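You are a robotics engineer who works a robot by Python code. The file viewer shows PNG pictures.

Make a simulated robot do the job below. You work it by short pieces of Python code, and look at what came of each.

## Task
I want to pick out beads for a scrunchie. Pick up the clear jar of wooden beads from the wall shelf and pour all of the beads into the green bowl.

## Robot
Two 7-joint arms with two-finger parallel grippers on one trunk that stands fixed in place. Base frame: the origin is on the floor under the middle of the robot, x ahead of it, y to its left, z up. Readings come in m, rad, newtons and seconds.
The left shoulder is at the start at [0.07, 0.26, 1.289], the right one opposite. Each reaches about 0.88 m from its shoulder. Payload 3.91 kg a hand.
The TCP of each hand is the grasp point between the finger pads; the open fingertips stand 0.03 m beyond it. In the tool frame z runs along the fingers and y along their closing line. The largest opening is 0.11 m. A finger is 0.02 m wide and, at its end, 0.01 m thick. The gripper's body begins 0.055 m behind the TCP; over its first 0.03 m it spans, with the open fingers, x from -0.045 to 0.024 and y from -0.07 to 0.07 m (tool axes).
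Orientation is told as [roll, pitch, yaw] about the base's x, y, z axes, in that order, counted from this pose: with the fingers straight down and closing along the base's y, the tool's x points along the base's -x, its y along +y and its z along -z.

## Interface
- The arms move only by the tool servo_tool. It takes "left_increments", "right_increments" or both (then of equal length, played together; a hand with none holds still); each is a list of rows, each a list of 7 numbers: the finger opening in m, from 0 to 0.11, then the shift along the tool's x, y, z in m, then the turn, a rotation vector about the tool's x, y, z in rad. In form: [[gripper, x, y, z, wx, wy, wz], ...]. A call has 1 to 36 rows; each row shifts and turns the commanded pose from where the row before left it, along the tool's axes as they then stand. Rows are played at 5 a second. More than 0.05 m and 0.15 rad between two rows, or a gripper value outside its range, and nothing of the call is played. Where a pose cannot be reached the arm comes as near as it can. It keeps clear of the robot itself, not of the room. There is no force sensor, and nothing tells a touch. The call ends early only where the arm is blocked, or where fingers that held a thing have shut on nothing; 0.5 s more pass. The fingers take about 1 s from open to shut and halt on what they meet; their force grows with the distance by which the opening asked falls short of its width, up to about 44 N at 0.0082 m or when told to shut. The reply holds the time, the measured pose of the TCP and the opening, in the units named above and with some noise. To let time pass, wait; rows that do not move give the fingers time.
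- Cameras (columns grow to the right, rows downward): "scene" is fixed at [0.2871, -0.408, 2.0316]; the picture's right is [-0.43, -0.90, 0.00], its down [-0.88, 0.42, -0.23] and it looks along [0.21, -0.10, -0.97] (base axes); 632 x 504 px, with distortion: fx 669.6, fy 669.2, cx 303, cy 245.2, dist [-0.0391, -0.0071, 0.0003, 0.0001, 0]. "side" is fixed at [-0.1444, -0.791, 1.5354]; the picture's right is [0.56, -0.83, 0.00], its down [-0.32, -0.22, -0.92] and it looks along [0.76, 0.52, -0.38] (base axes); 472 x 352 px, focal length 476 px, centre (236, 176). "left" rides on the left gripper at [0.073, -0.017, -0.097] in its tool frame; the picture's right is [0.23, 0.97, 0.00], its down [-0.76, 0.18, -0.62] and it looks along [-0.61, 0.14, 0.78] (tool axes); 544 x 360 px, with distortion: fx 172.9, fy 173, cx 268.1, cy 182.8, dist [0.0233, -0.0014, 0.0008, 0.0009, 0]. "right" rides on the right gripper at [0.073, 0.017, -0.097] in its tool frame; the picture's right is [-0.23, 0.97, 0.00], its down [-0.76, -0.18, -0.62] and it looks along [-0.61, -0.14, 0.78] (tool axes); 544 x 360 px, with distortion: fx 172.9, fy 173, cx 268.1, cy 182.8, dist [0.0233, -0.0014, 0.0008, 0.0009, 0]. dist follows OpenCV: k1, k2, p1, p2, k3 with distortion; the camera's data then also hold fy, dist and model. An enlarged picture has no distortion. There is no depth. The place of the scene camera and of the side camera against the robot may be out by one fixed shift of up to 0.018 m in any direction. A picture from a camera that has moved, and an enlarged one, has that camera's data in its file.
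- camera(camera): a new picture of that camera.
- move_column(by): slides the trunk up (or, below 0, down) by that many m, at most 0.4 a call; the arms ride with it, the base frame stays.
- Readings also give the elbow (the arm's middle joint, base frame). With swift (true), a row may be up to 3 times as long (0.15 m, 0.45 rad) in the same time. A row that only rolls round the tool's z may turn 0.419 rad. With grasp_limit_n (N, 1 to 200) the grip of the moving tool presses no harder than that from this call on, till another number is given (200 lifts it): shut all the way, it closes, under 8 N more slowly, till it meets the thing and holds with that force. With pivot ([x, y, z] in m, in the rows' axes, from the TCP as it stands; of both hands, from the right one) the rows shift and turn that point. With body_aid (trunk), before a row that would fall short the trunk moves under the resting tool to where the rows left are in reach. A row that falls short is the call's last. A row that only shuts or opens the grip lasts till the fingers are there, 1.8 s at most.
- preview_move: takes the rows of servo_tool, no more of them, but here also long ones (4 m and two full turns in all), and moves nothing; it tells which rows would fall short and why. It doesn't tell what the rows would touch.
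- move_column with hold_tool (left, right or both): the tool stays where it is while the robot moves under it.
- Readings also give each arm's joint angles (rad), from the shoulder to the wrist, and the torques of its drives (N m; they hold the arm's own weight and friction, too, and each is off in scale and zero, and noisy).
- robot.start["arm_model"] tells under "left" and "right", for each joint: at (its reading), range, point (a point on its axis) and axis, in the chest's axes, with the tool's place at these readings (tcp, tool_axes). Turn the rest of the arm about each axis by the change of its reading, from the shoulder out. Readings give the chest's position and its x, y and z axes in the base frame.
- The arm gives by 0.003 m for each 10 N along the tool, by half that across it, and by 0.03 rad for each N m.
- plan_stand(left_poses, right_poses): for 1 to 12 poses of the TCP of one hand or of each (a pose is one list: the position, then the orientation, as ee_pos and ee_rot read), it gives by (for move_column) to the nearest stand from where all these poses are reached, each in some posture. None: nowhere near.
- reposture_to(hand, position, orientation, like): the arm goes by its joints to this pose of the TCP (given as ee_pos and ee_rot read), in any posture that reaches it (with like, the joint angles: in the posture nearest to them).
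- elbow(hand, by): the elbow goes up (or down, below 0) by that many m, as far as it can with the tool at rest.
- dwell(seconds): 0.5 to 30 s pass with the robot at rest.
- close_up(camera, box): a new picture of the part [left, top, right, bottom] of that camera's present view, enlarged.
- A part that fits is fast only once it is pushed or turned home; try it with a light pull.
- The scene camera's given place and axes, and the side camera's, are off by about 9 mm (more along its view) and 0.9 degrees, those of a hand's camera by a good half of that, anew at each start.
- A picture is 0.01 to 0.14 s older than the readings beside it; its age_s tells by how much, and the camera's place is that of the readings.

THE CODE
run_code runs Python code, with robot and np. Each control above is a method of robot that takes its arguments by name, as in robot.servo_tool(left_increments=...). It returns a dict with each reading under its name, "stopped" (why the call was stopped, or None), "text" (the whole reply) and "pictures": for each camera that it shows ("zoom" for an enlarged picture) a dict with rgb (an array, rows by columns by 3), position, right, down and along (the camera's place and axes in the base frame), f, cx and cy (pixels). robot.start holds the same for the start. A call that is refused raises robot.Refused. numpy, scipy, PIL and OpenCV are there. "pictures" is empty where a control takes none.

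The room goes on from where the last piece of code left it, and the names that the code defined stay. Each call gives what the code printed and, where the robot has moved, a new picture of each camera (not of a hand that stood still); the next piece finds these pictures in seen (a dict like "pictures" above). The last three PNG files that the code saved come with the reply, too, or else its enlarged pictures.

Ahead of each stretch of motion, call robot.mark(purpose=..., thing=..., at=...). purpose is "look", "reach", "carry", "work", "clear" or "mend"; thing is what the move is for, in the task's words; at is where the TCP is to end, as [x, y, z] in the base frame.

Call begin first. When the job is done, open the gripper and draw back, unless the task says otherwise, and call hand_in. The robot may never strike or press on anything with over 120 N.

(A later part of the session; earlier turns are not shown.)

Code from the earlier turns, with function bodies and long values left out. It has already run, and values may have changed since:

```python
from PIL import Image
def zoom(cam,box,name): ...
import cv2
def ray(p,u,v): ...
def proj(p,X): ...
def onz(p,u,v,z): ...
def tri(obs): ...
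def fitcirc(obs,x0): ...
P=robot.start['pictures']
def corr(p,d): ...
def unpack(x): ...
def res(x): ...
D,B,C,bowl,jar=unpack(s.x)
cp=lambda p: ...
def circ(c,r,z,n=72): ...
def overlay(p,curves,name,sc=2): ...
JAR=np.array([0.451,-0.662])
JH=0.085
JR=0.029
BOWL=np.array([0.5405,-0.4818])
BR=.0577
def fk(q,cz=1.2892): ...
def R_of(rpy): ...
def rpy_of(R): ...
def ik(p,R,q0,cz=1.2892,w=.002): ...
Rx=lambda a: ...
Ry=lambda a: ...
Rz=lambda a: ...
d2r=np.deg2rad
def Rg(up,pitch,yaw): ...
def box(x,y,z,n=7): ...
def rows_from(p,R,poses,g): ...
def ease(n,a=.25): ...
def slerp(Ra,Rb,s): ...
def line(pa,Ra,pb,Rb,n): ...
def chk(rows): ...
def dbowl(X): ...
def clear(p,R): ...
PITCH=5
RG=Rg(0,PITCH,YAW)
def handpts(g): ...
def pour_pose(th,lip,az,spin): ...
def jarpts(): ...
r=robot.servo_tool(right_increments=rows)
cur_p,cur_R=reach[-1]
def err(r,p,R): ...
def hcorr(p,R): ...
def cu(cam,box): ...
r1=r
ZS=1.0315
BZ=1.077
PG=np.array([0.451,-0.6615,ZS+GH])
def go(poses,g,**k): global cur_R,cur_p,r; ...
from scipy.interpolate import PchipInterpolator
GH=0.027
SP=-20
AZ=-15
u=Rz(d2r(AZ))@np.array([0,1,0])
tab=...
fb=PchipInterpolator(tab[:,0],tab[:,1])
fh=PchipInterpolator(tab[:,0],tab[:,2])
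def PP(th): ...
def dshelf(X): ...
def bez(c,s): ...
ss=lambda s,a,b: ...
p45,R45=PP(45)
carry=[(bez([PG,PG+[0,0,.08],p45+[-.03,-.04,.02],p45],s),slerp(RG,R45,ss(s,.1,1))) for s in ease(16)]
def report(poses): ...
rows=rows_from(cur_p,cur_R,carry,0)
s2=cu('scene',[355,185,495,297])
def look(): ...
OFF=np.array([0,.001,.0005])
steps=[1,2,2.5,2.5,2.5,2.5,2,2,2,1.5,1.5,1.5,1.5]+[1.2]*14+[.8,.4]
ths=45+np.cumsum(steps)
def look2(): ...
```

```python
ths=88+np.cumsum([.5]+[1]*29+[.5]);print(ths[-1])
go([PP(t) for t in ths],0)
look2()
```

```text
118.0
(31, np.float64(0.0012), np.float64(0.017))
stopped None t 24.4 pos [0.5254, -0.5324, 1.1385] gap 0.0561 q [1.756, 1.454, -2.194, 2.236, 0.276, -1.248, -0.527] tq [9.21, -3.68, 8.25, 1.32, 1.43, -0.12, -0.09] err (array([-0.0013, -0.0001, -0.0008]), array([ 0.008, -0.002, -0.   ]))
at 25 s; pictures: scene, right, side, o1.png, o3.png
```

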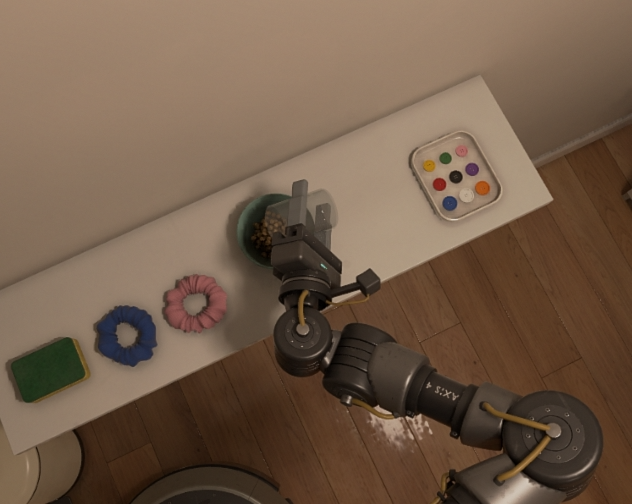

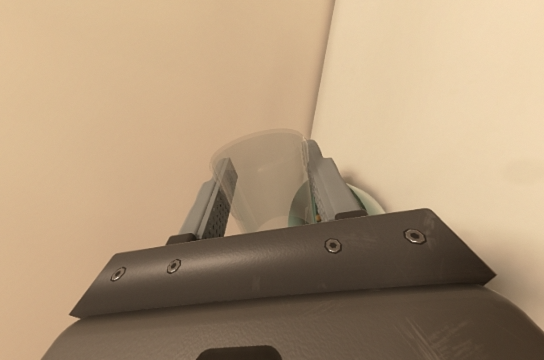

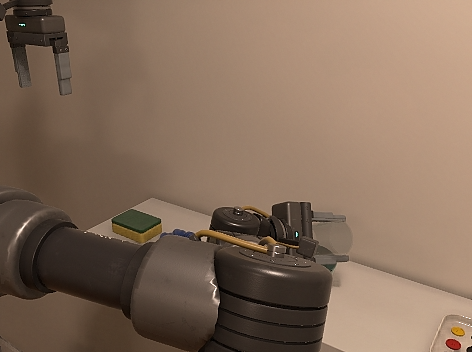

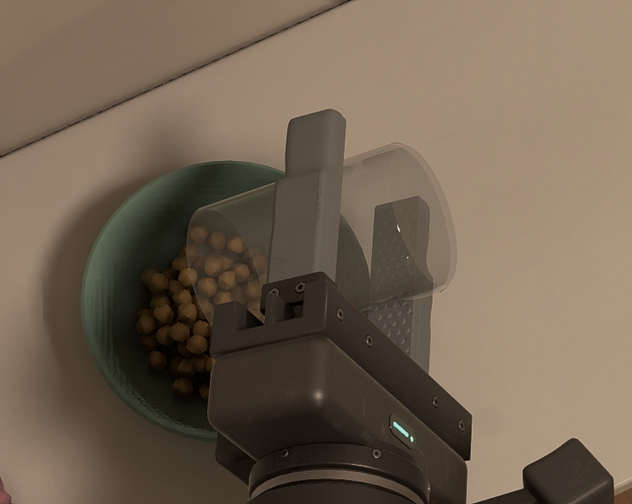

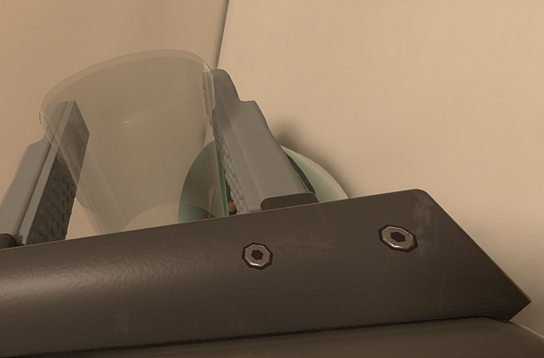

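```python
pm=np.array(r['right_ee_pos']);Rm=R_of(r['right_ee_rot']);M=Rg(0,PITCH,0)
F=Rz(d2r(AZ))@Rx(-d2r(118))
low=np.array([pm+F@[0,JR-.005,z] for z in np.linspace(-GH,JH-GH,18)])
cv=[pm+circ((0,0),JR,JH-GH)@M@Rm.T,low]
overlay(corr(cu('scene',[228,185,333,269]),D['scene']),cv,'o1.png')
overlay(hcorr(cu('right',[240,170,360,250]),Rm),cv,'o3.png')
```

```text
at 25 s; pictures: o1.png, o3.png
```

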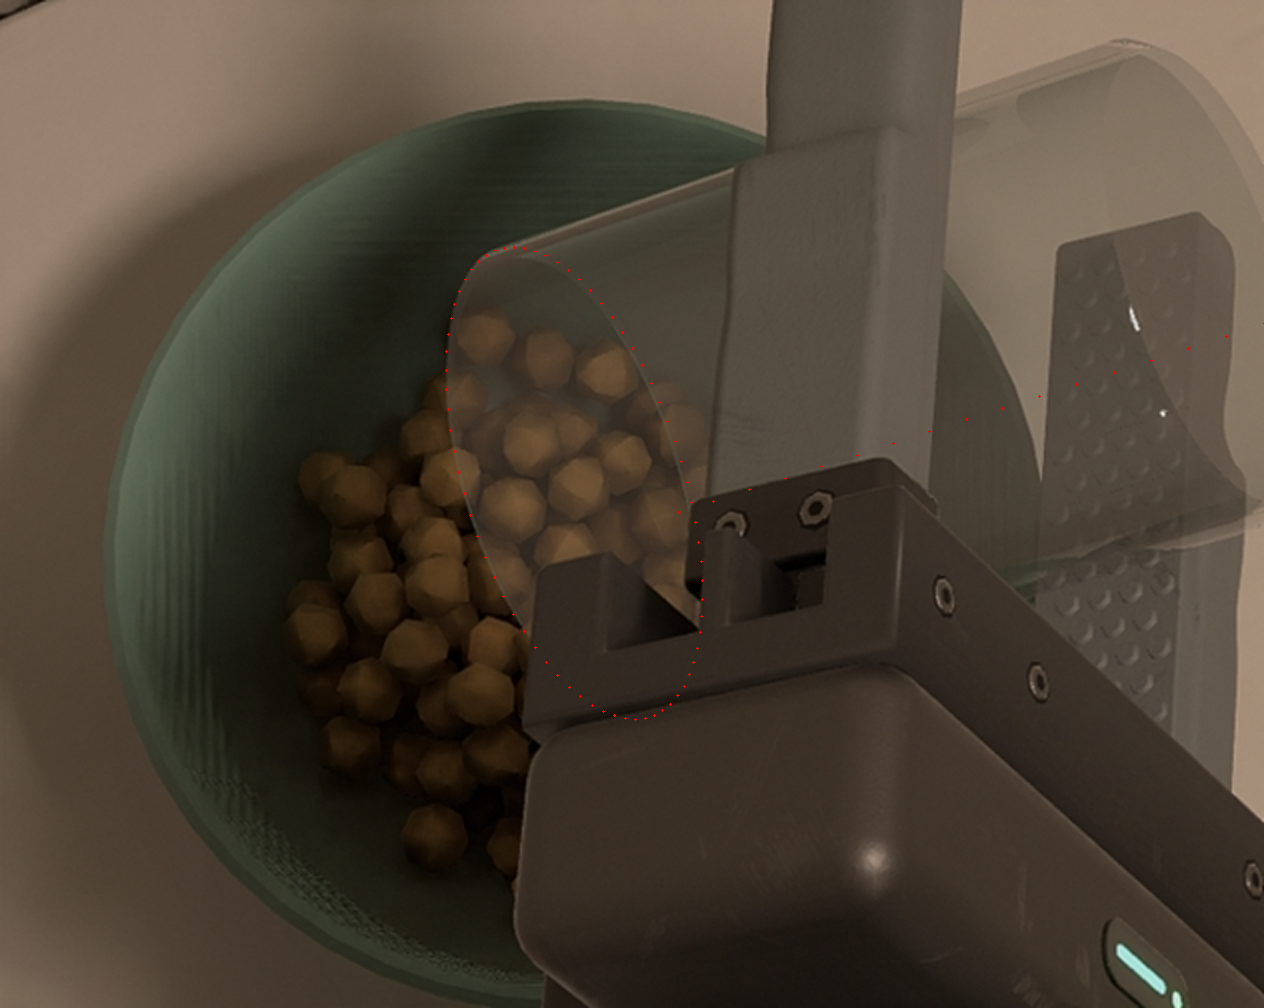

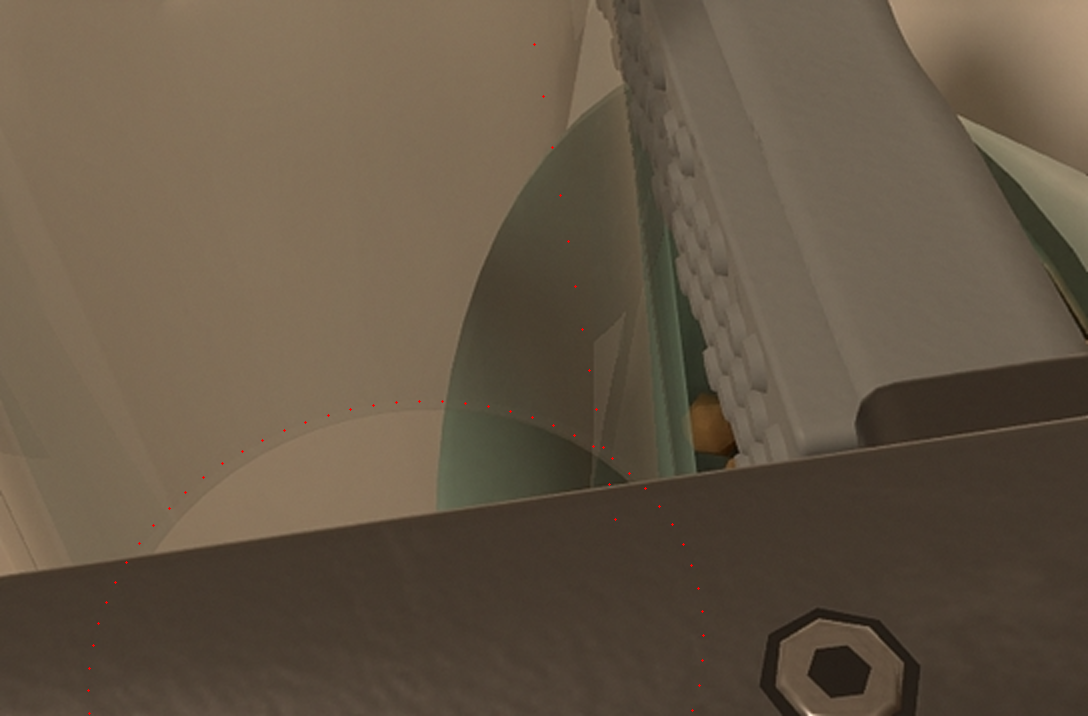

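```python
PD=np.array([0.453,-0.662,1.059])
p0,Rp=cur_p,cur_R
back=[(bez([p0,p0+[-.02,-.05,.03],PD+[0,0,.09],PD],s),slerp(Rp,RG,ss(s,-.05,.92)-ss(0,-.05,.92)*(1-s))) for s in ease(28,.2)]
report(back[::2]+[back[-1]])
rows=rows_from(cur_p,cur_R,back,0);print(chk(rows))
print(robot.preview_move(right_increments=rows)['text'])
```

```text
[ 0.5265 -0.5329  1.1397] {'f': (22, 63), 'rail': (30, 64), 'body': (34, 60), 'cam': (113, 124), 'jar': (29, 55)}
[ 0.5244 -0.5378  1.1424] {'f': (26, 65), 'rail': (34, 67), 'body': (37, 63), 'cam': (117, 125), 'jar': (29, 59)}
[ 0.5198 -0.5481  1.1468] {'f': (33, 69), 'rail': (42, 72), 'body': (44, 71), 'cam': (125, 125), 'jar': (32, 67)}
[ 0.5124 -0.5629  1.1508] {'f': (40, 72), 'rail': (52, 79), 'body': (55, 82), 'cam': (134, 120), 'jar': (38, 80)}
[ 0.5042 -0.5784  1.1523] {'f': (46, 74), 'rail': (63, 85), 'body': (68, 93), 'cam': (141, 111), 'jar': (48, 91)}
[ 0.4954 -0.5939  1.1511] {'f': (52, 72), 'rail': (74, 80), 'body': (84, 88), 'cam': (147, 91), 'jar': (61, 84)}
[ 0.4866 -0.6088  1.1472] {'f': (59, 70), 'rail': (87, 76), 'body': (101, 83), 'cam': (151, 70), 'jar': (74, 77)}
[ 0.4781 -0.6228  1.1404] {'f': (67, 70), 'rail': (100, 71), 'body': (116, 79), 'cam': (154, 54), 'jar': (86, 70)}
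[ 0.4703 -0.6354  1.1307] {'f': (76, 68), 'rail': (111, 67), 'body': (128, 74), 'cam': (157, 47), 'jar': (94, 63)}
[ 0.4635 -0.646   1.1181] {'f': (82, 64), 'rail': (119, 60), 'body': (135, 68), 'cam': (160, 45), 'jar': (101, 54)}
[ 0.4581 -0.6543  1.1023] {'f': (88, 55), 'rail': (125, 50), 'body': (141, 59), 'cam': (164, 45), 'jar': (106, 42)}
[ 0.4545 -0.6597  1.0838] {'f': (92, 40), 'rail': (129, 35), 'body': (145, 47), 'cam': (170, 45), 'jar': (111, 25)}
[ 0.4532 -0.6617  1.0684] {'f': (94, 24), 'rail': (130, 22), 'body': (146, 39), 'cam': (176, 46), 'jar': (113, 10)}
[ 0.453  -0.662   1.0601] {'f': (95, 16), 'rail': (130, 17), 'body': (146, 36), 'cam': (178, 46), 'jar': (114, 2)}
[ 0.453 -0.662  1.059] {'f': (95, 15), 'rail': (130, 16), 'body': (146, 35), 'cam': (178, 46), 'jar': (114, 0)}
(28, np.float64(0.0099), np.float64(0.143))
every row is in reach
at 25 s; pictures: scene, side
```

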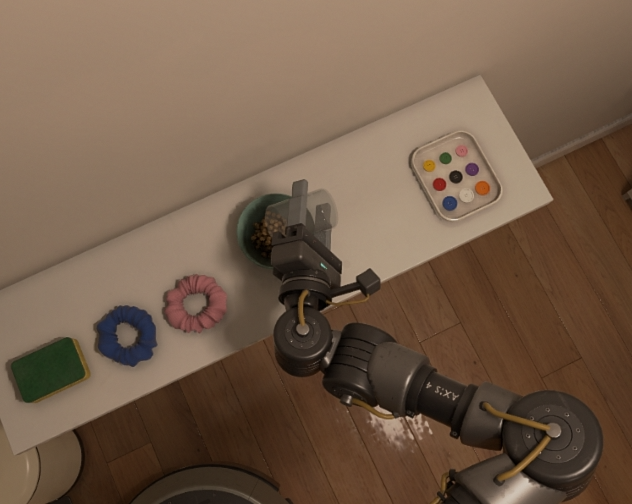

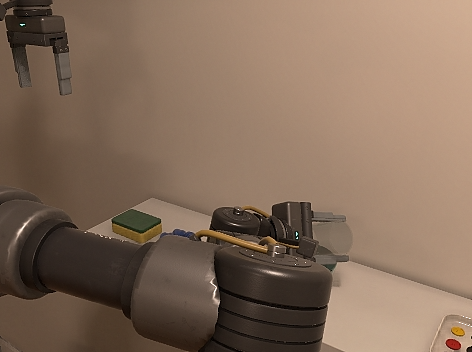

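```python
robot.mark(purpose='carry',thing='empty clear jar back to the wall shelf',at=PD.tolist())
go(back,0)
Image.fromarray(cu('scene',[355,185,495,297])['rgb']).save('o1.png')
Image.fromarray(cu('scene',[190,160,370,304])['rgb']).save('o2.png')
Image.fromarray(cu('side',[340,270,450,352])['rgb']).save('o3.png')
```

```text
(28, np.float64(0.0099), np.float64(0.143))
stopped None t 31.1 pos [0.4546, -0.6625, 1.0585] gap 0.0561 q [1.627, 1.709, -2.498, 1.696, 0.77, 0.044, 1.459] tq [3.98, -1.17, 7.0, 0.51, 1.81, 0.0, -0.12] err (array([ 0.0016, -0.0005, -0.0005]), array([-0.003,  0.   , -0.003]))
at 31 s; pictures: scene, right, side, o1.png, o2.png, o3.png
```

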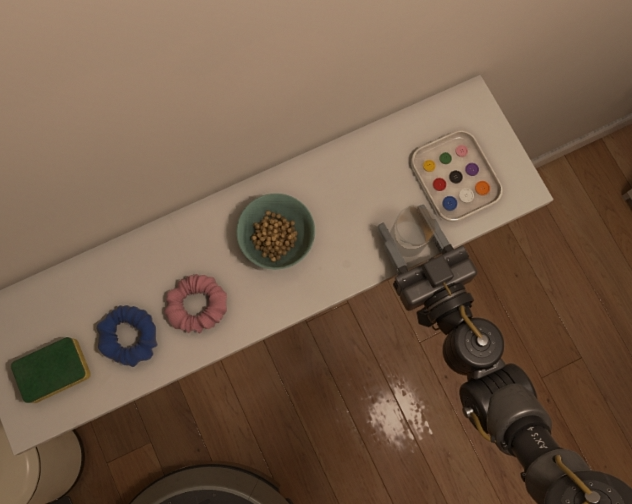

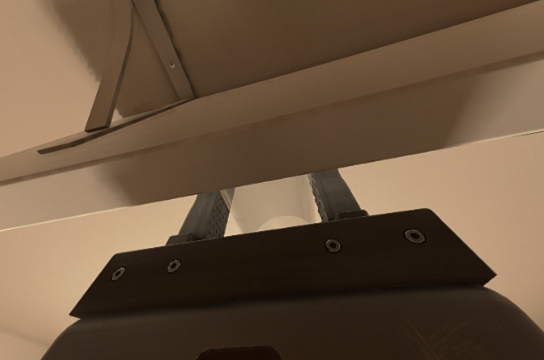

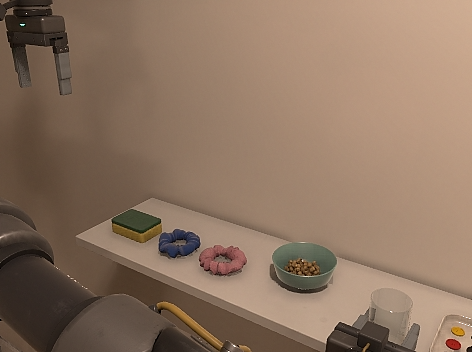

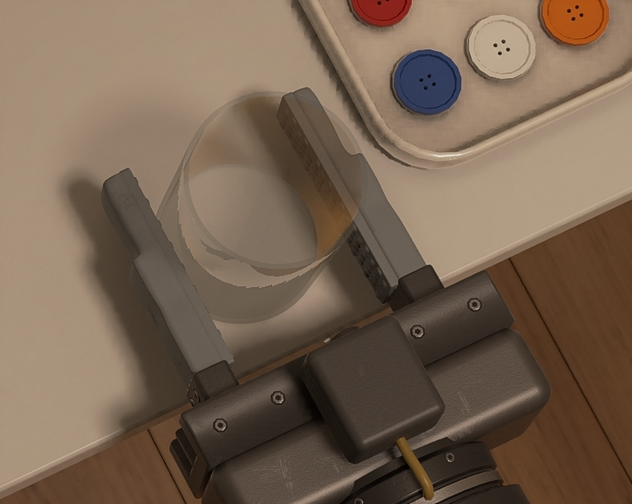

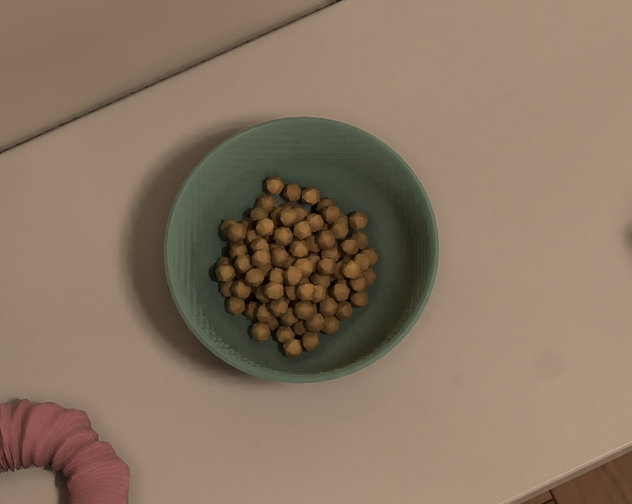

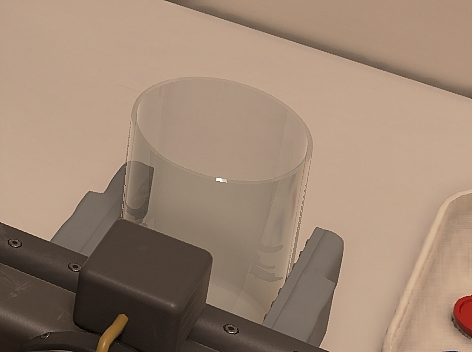

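```python
PE=PD+np.array([-.13,0,.03])
poses=[(PD,RG)]+line(PD,RG,PE,RG,8)
print(robot.preview_move(right_increments=rows_from(cur_p,cur_R,poses,.085))['text'])
robot.mark(purpose='clear',thing='empty clear jar',at=PE.tolist())
go(poses,.085)
a=robot.camera(camera='scene')['pictures']['scene']['rgb']
df=np.abs(a.astype(int)-r1['pictures']['scene']['rgb'].astype(int)) if 'scene' in r1['pictures'] else np.abs(a.astype(int)-P['scene']['rgb'].astype(int))
Image.fromarray(cv2.resize(np.clip(df*5,0,255).astype('uint8'),None,fx=2,fy=2)).save('o1.png')
Image.fromarray(cu('scene',[210,80,530,336])['rgb']).save('o2.png')
Image.fromarray(cu('side',[250,190,472,352])['rgb']).save('o3.png')
```

```text
every row is in reach
(9, np.float64(0.0222), np.float64(0.0))
stopped None t 33.8 pos [0.3237, -0.6627, 1.0884] gap 0.0851 q [1.274, 2.007, -2.274, 1.901, 0.845, 0.213, 1.395] tq [-2.92, 5.53, 6.75, 0.76, 1.97, 0.19, -0.04] err (array([ 0.0007, -0.0007, -0.0006]), array([-0.003,  0.002, -0.003]))
at 34 s; pictures: scene, right, side, o1.png, o2.png, o3.png
```

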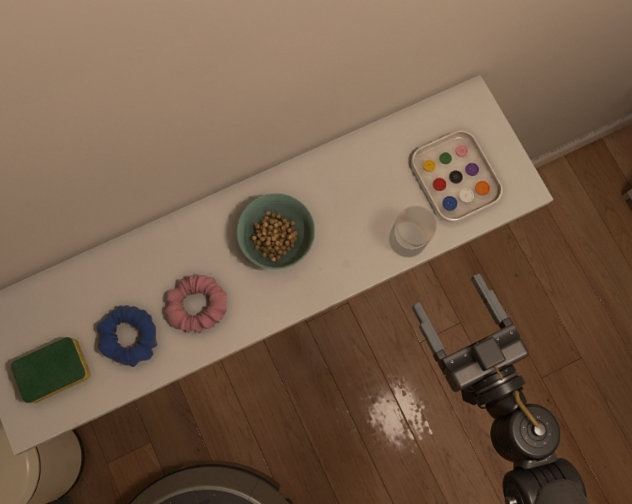

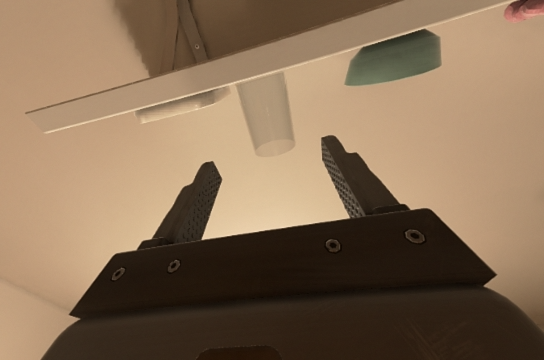

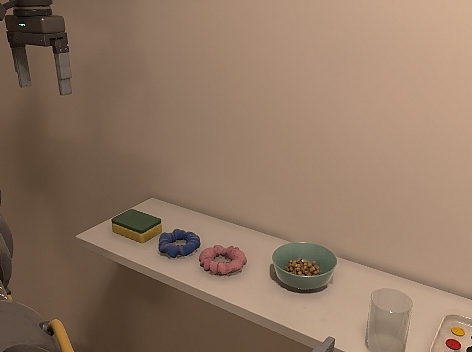

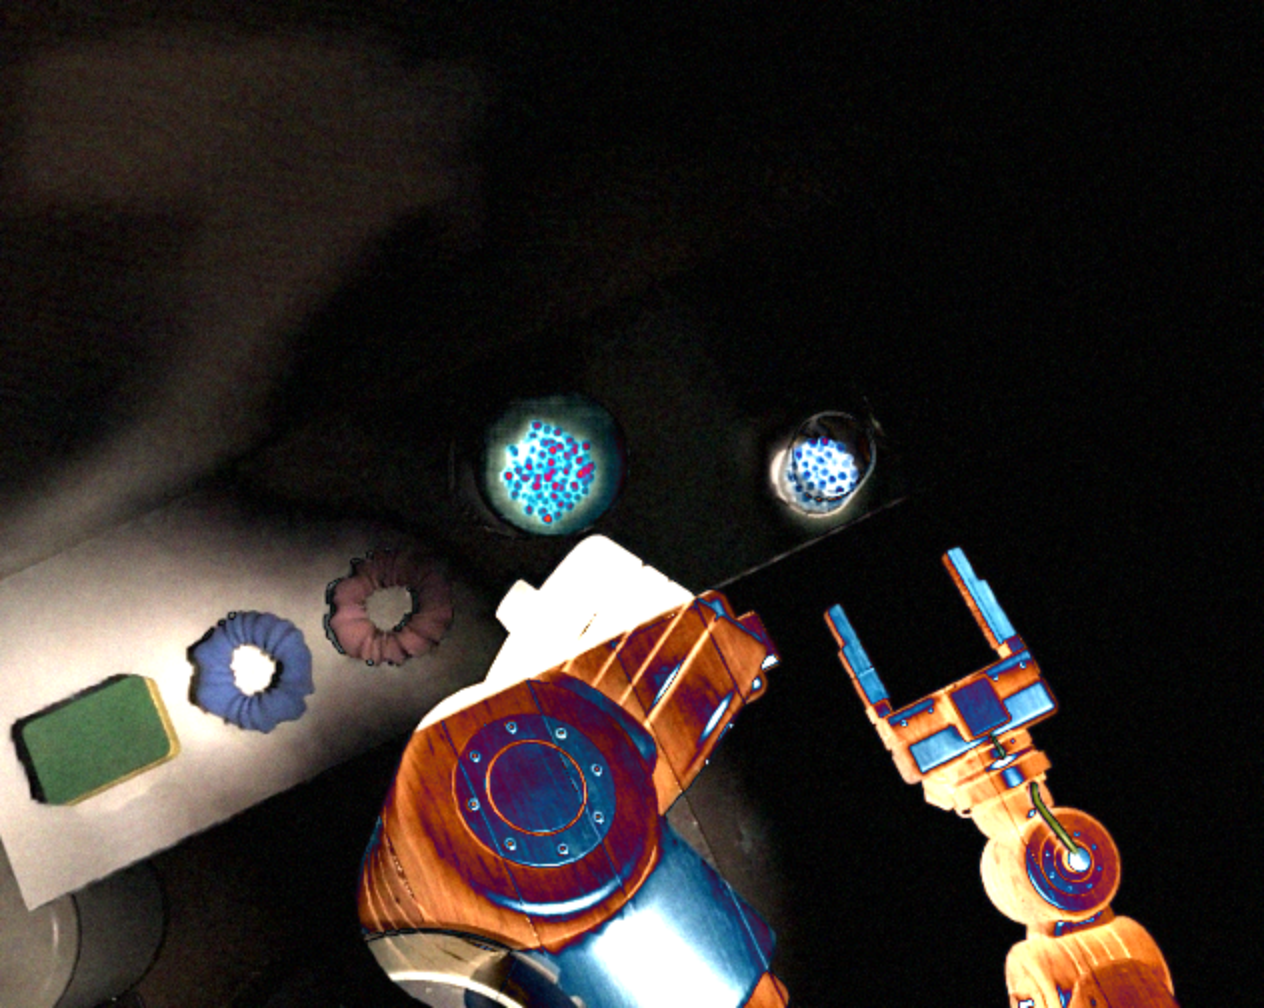

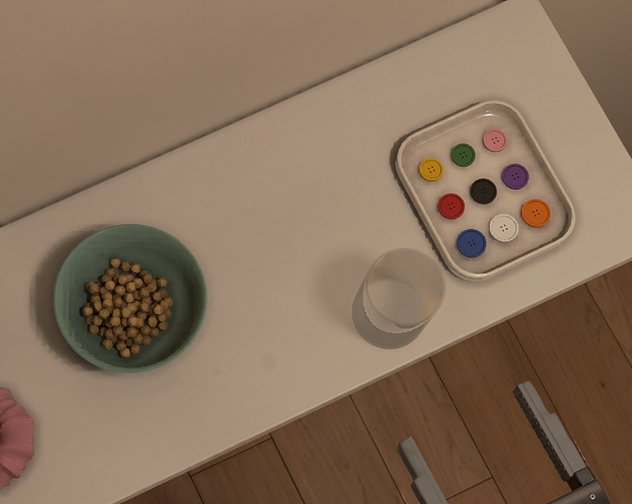

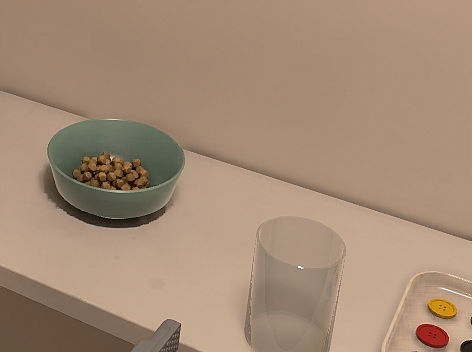

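Request:
hand_in()

```text
Handed in.
```

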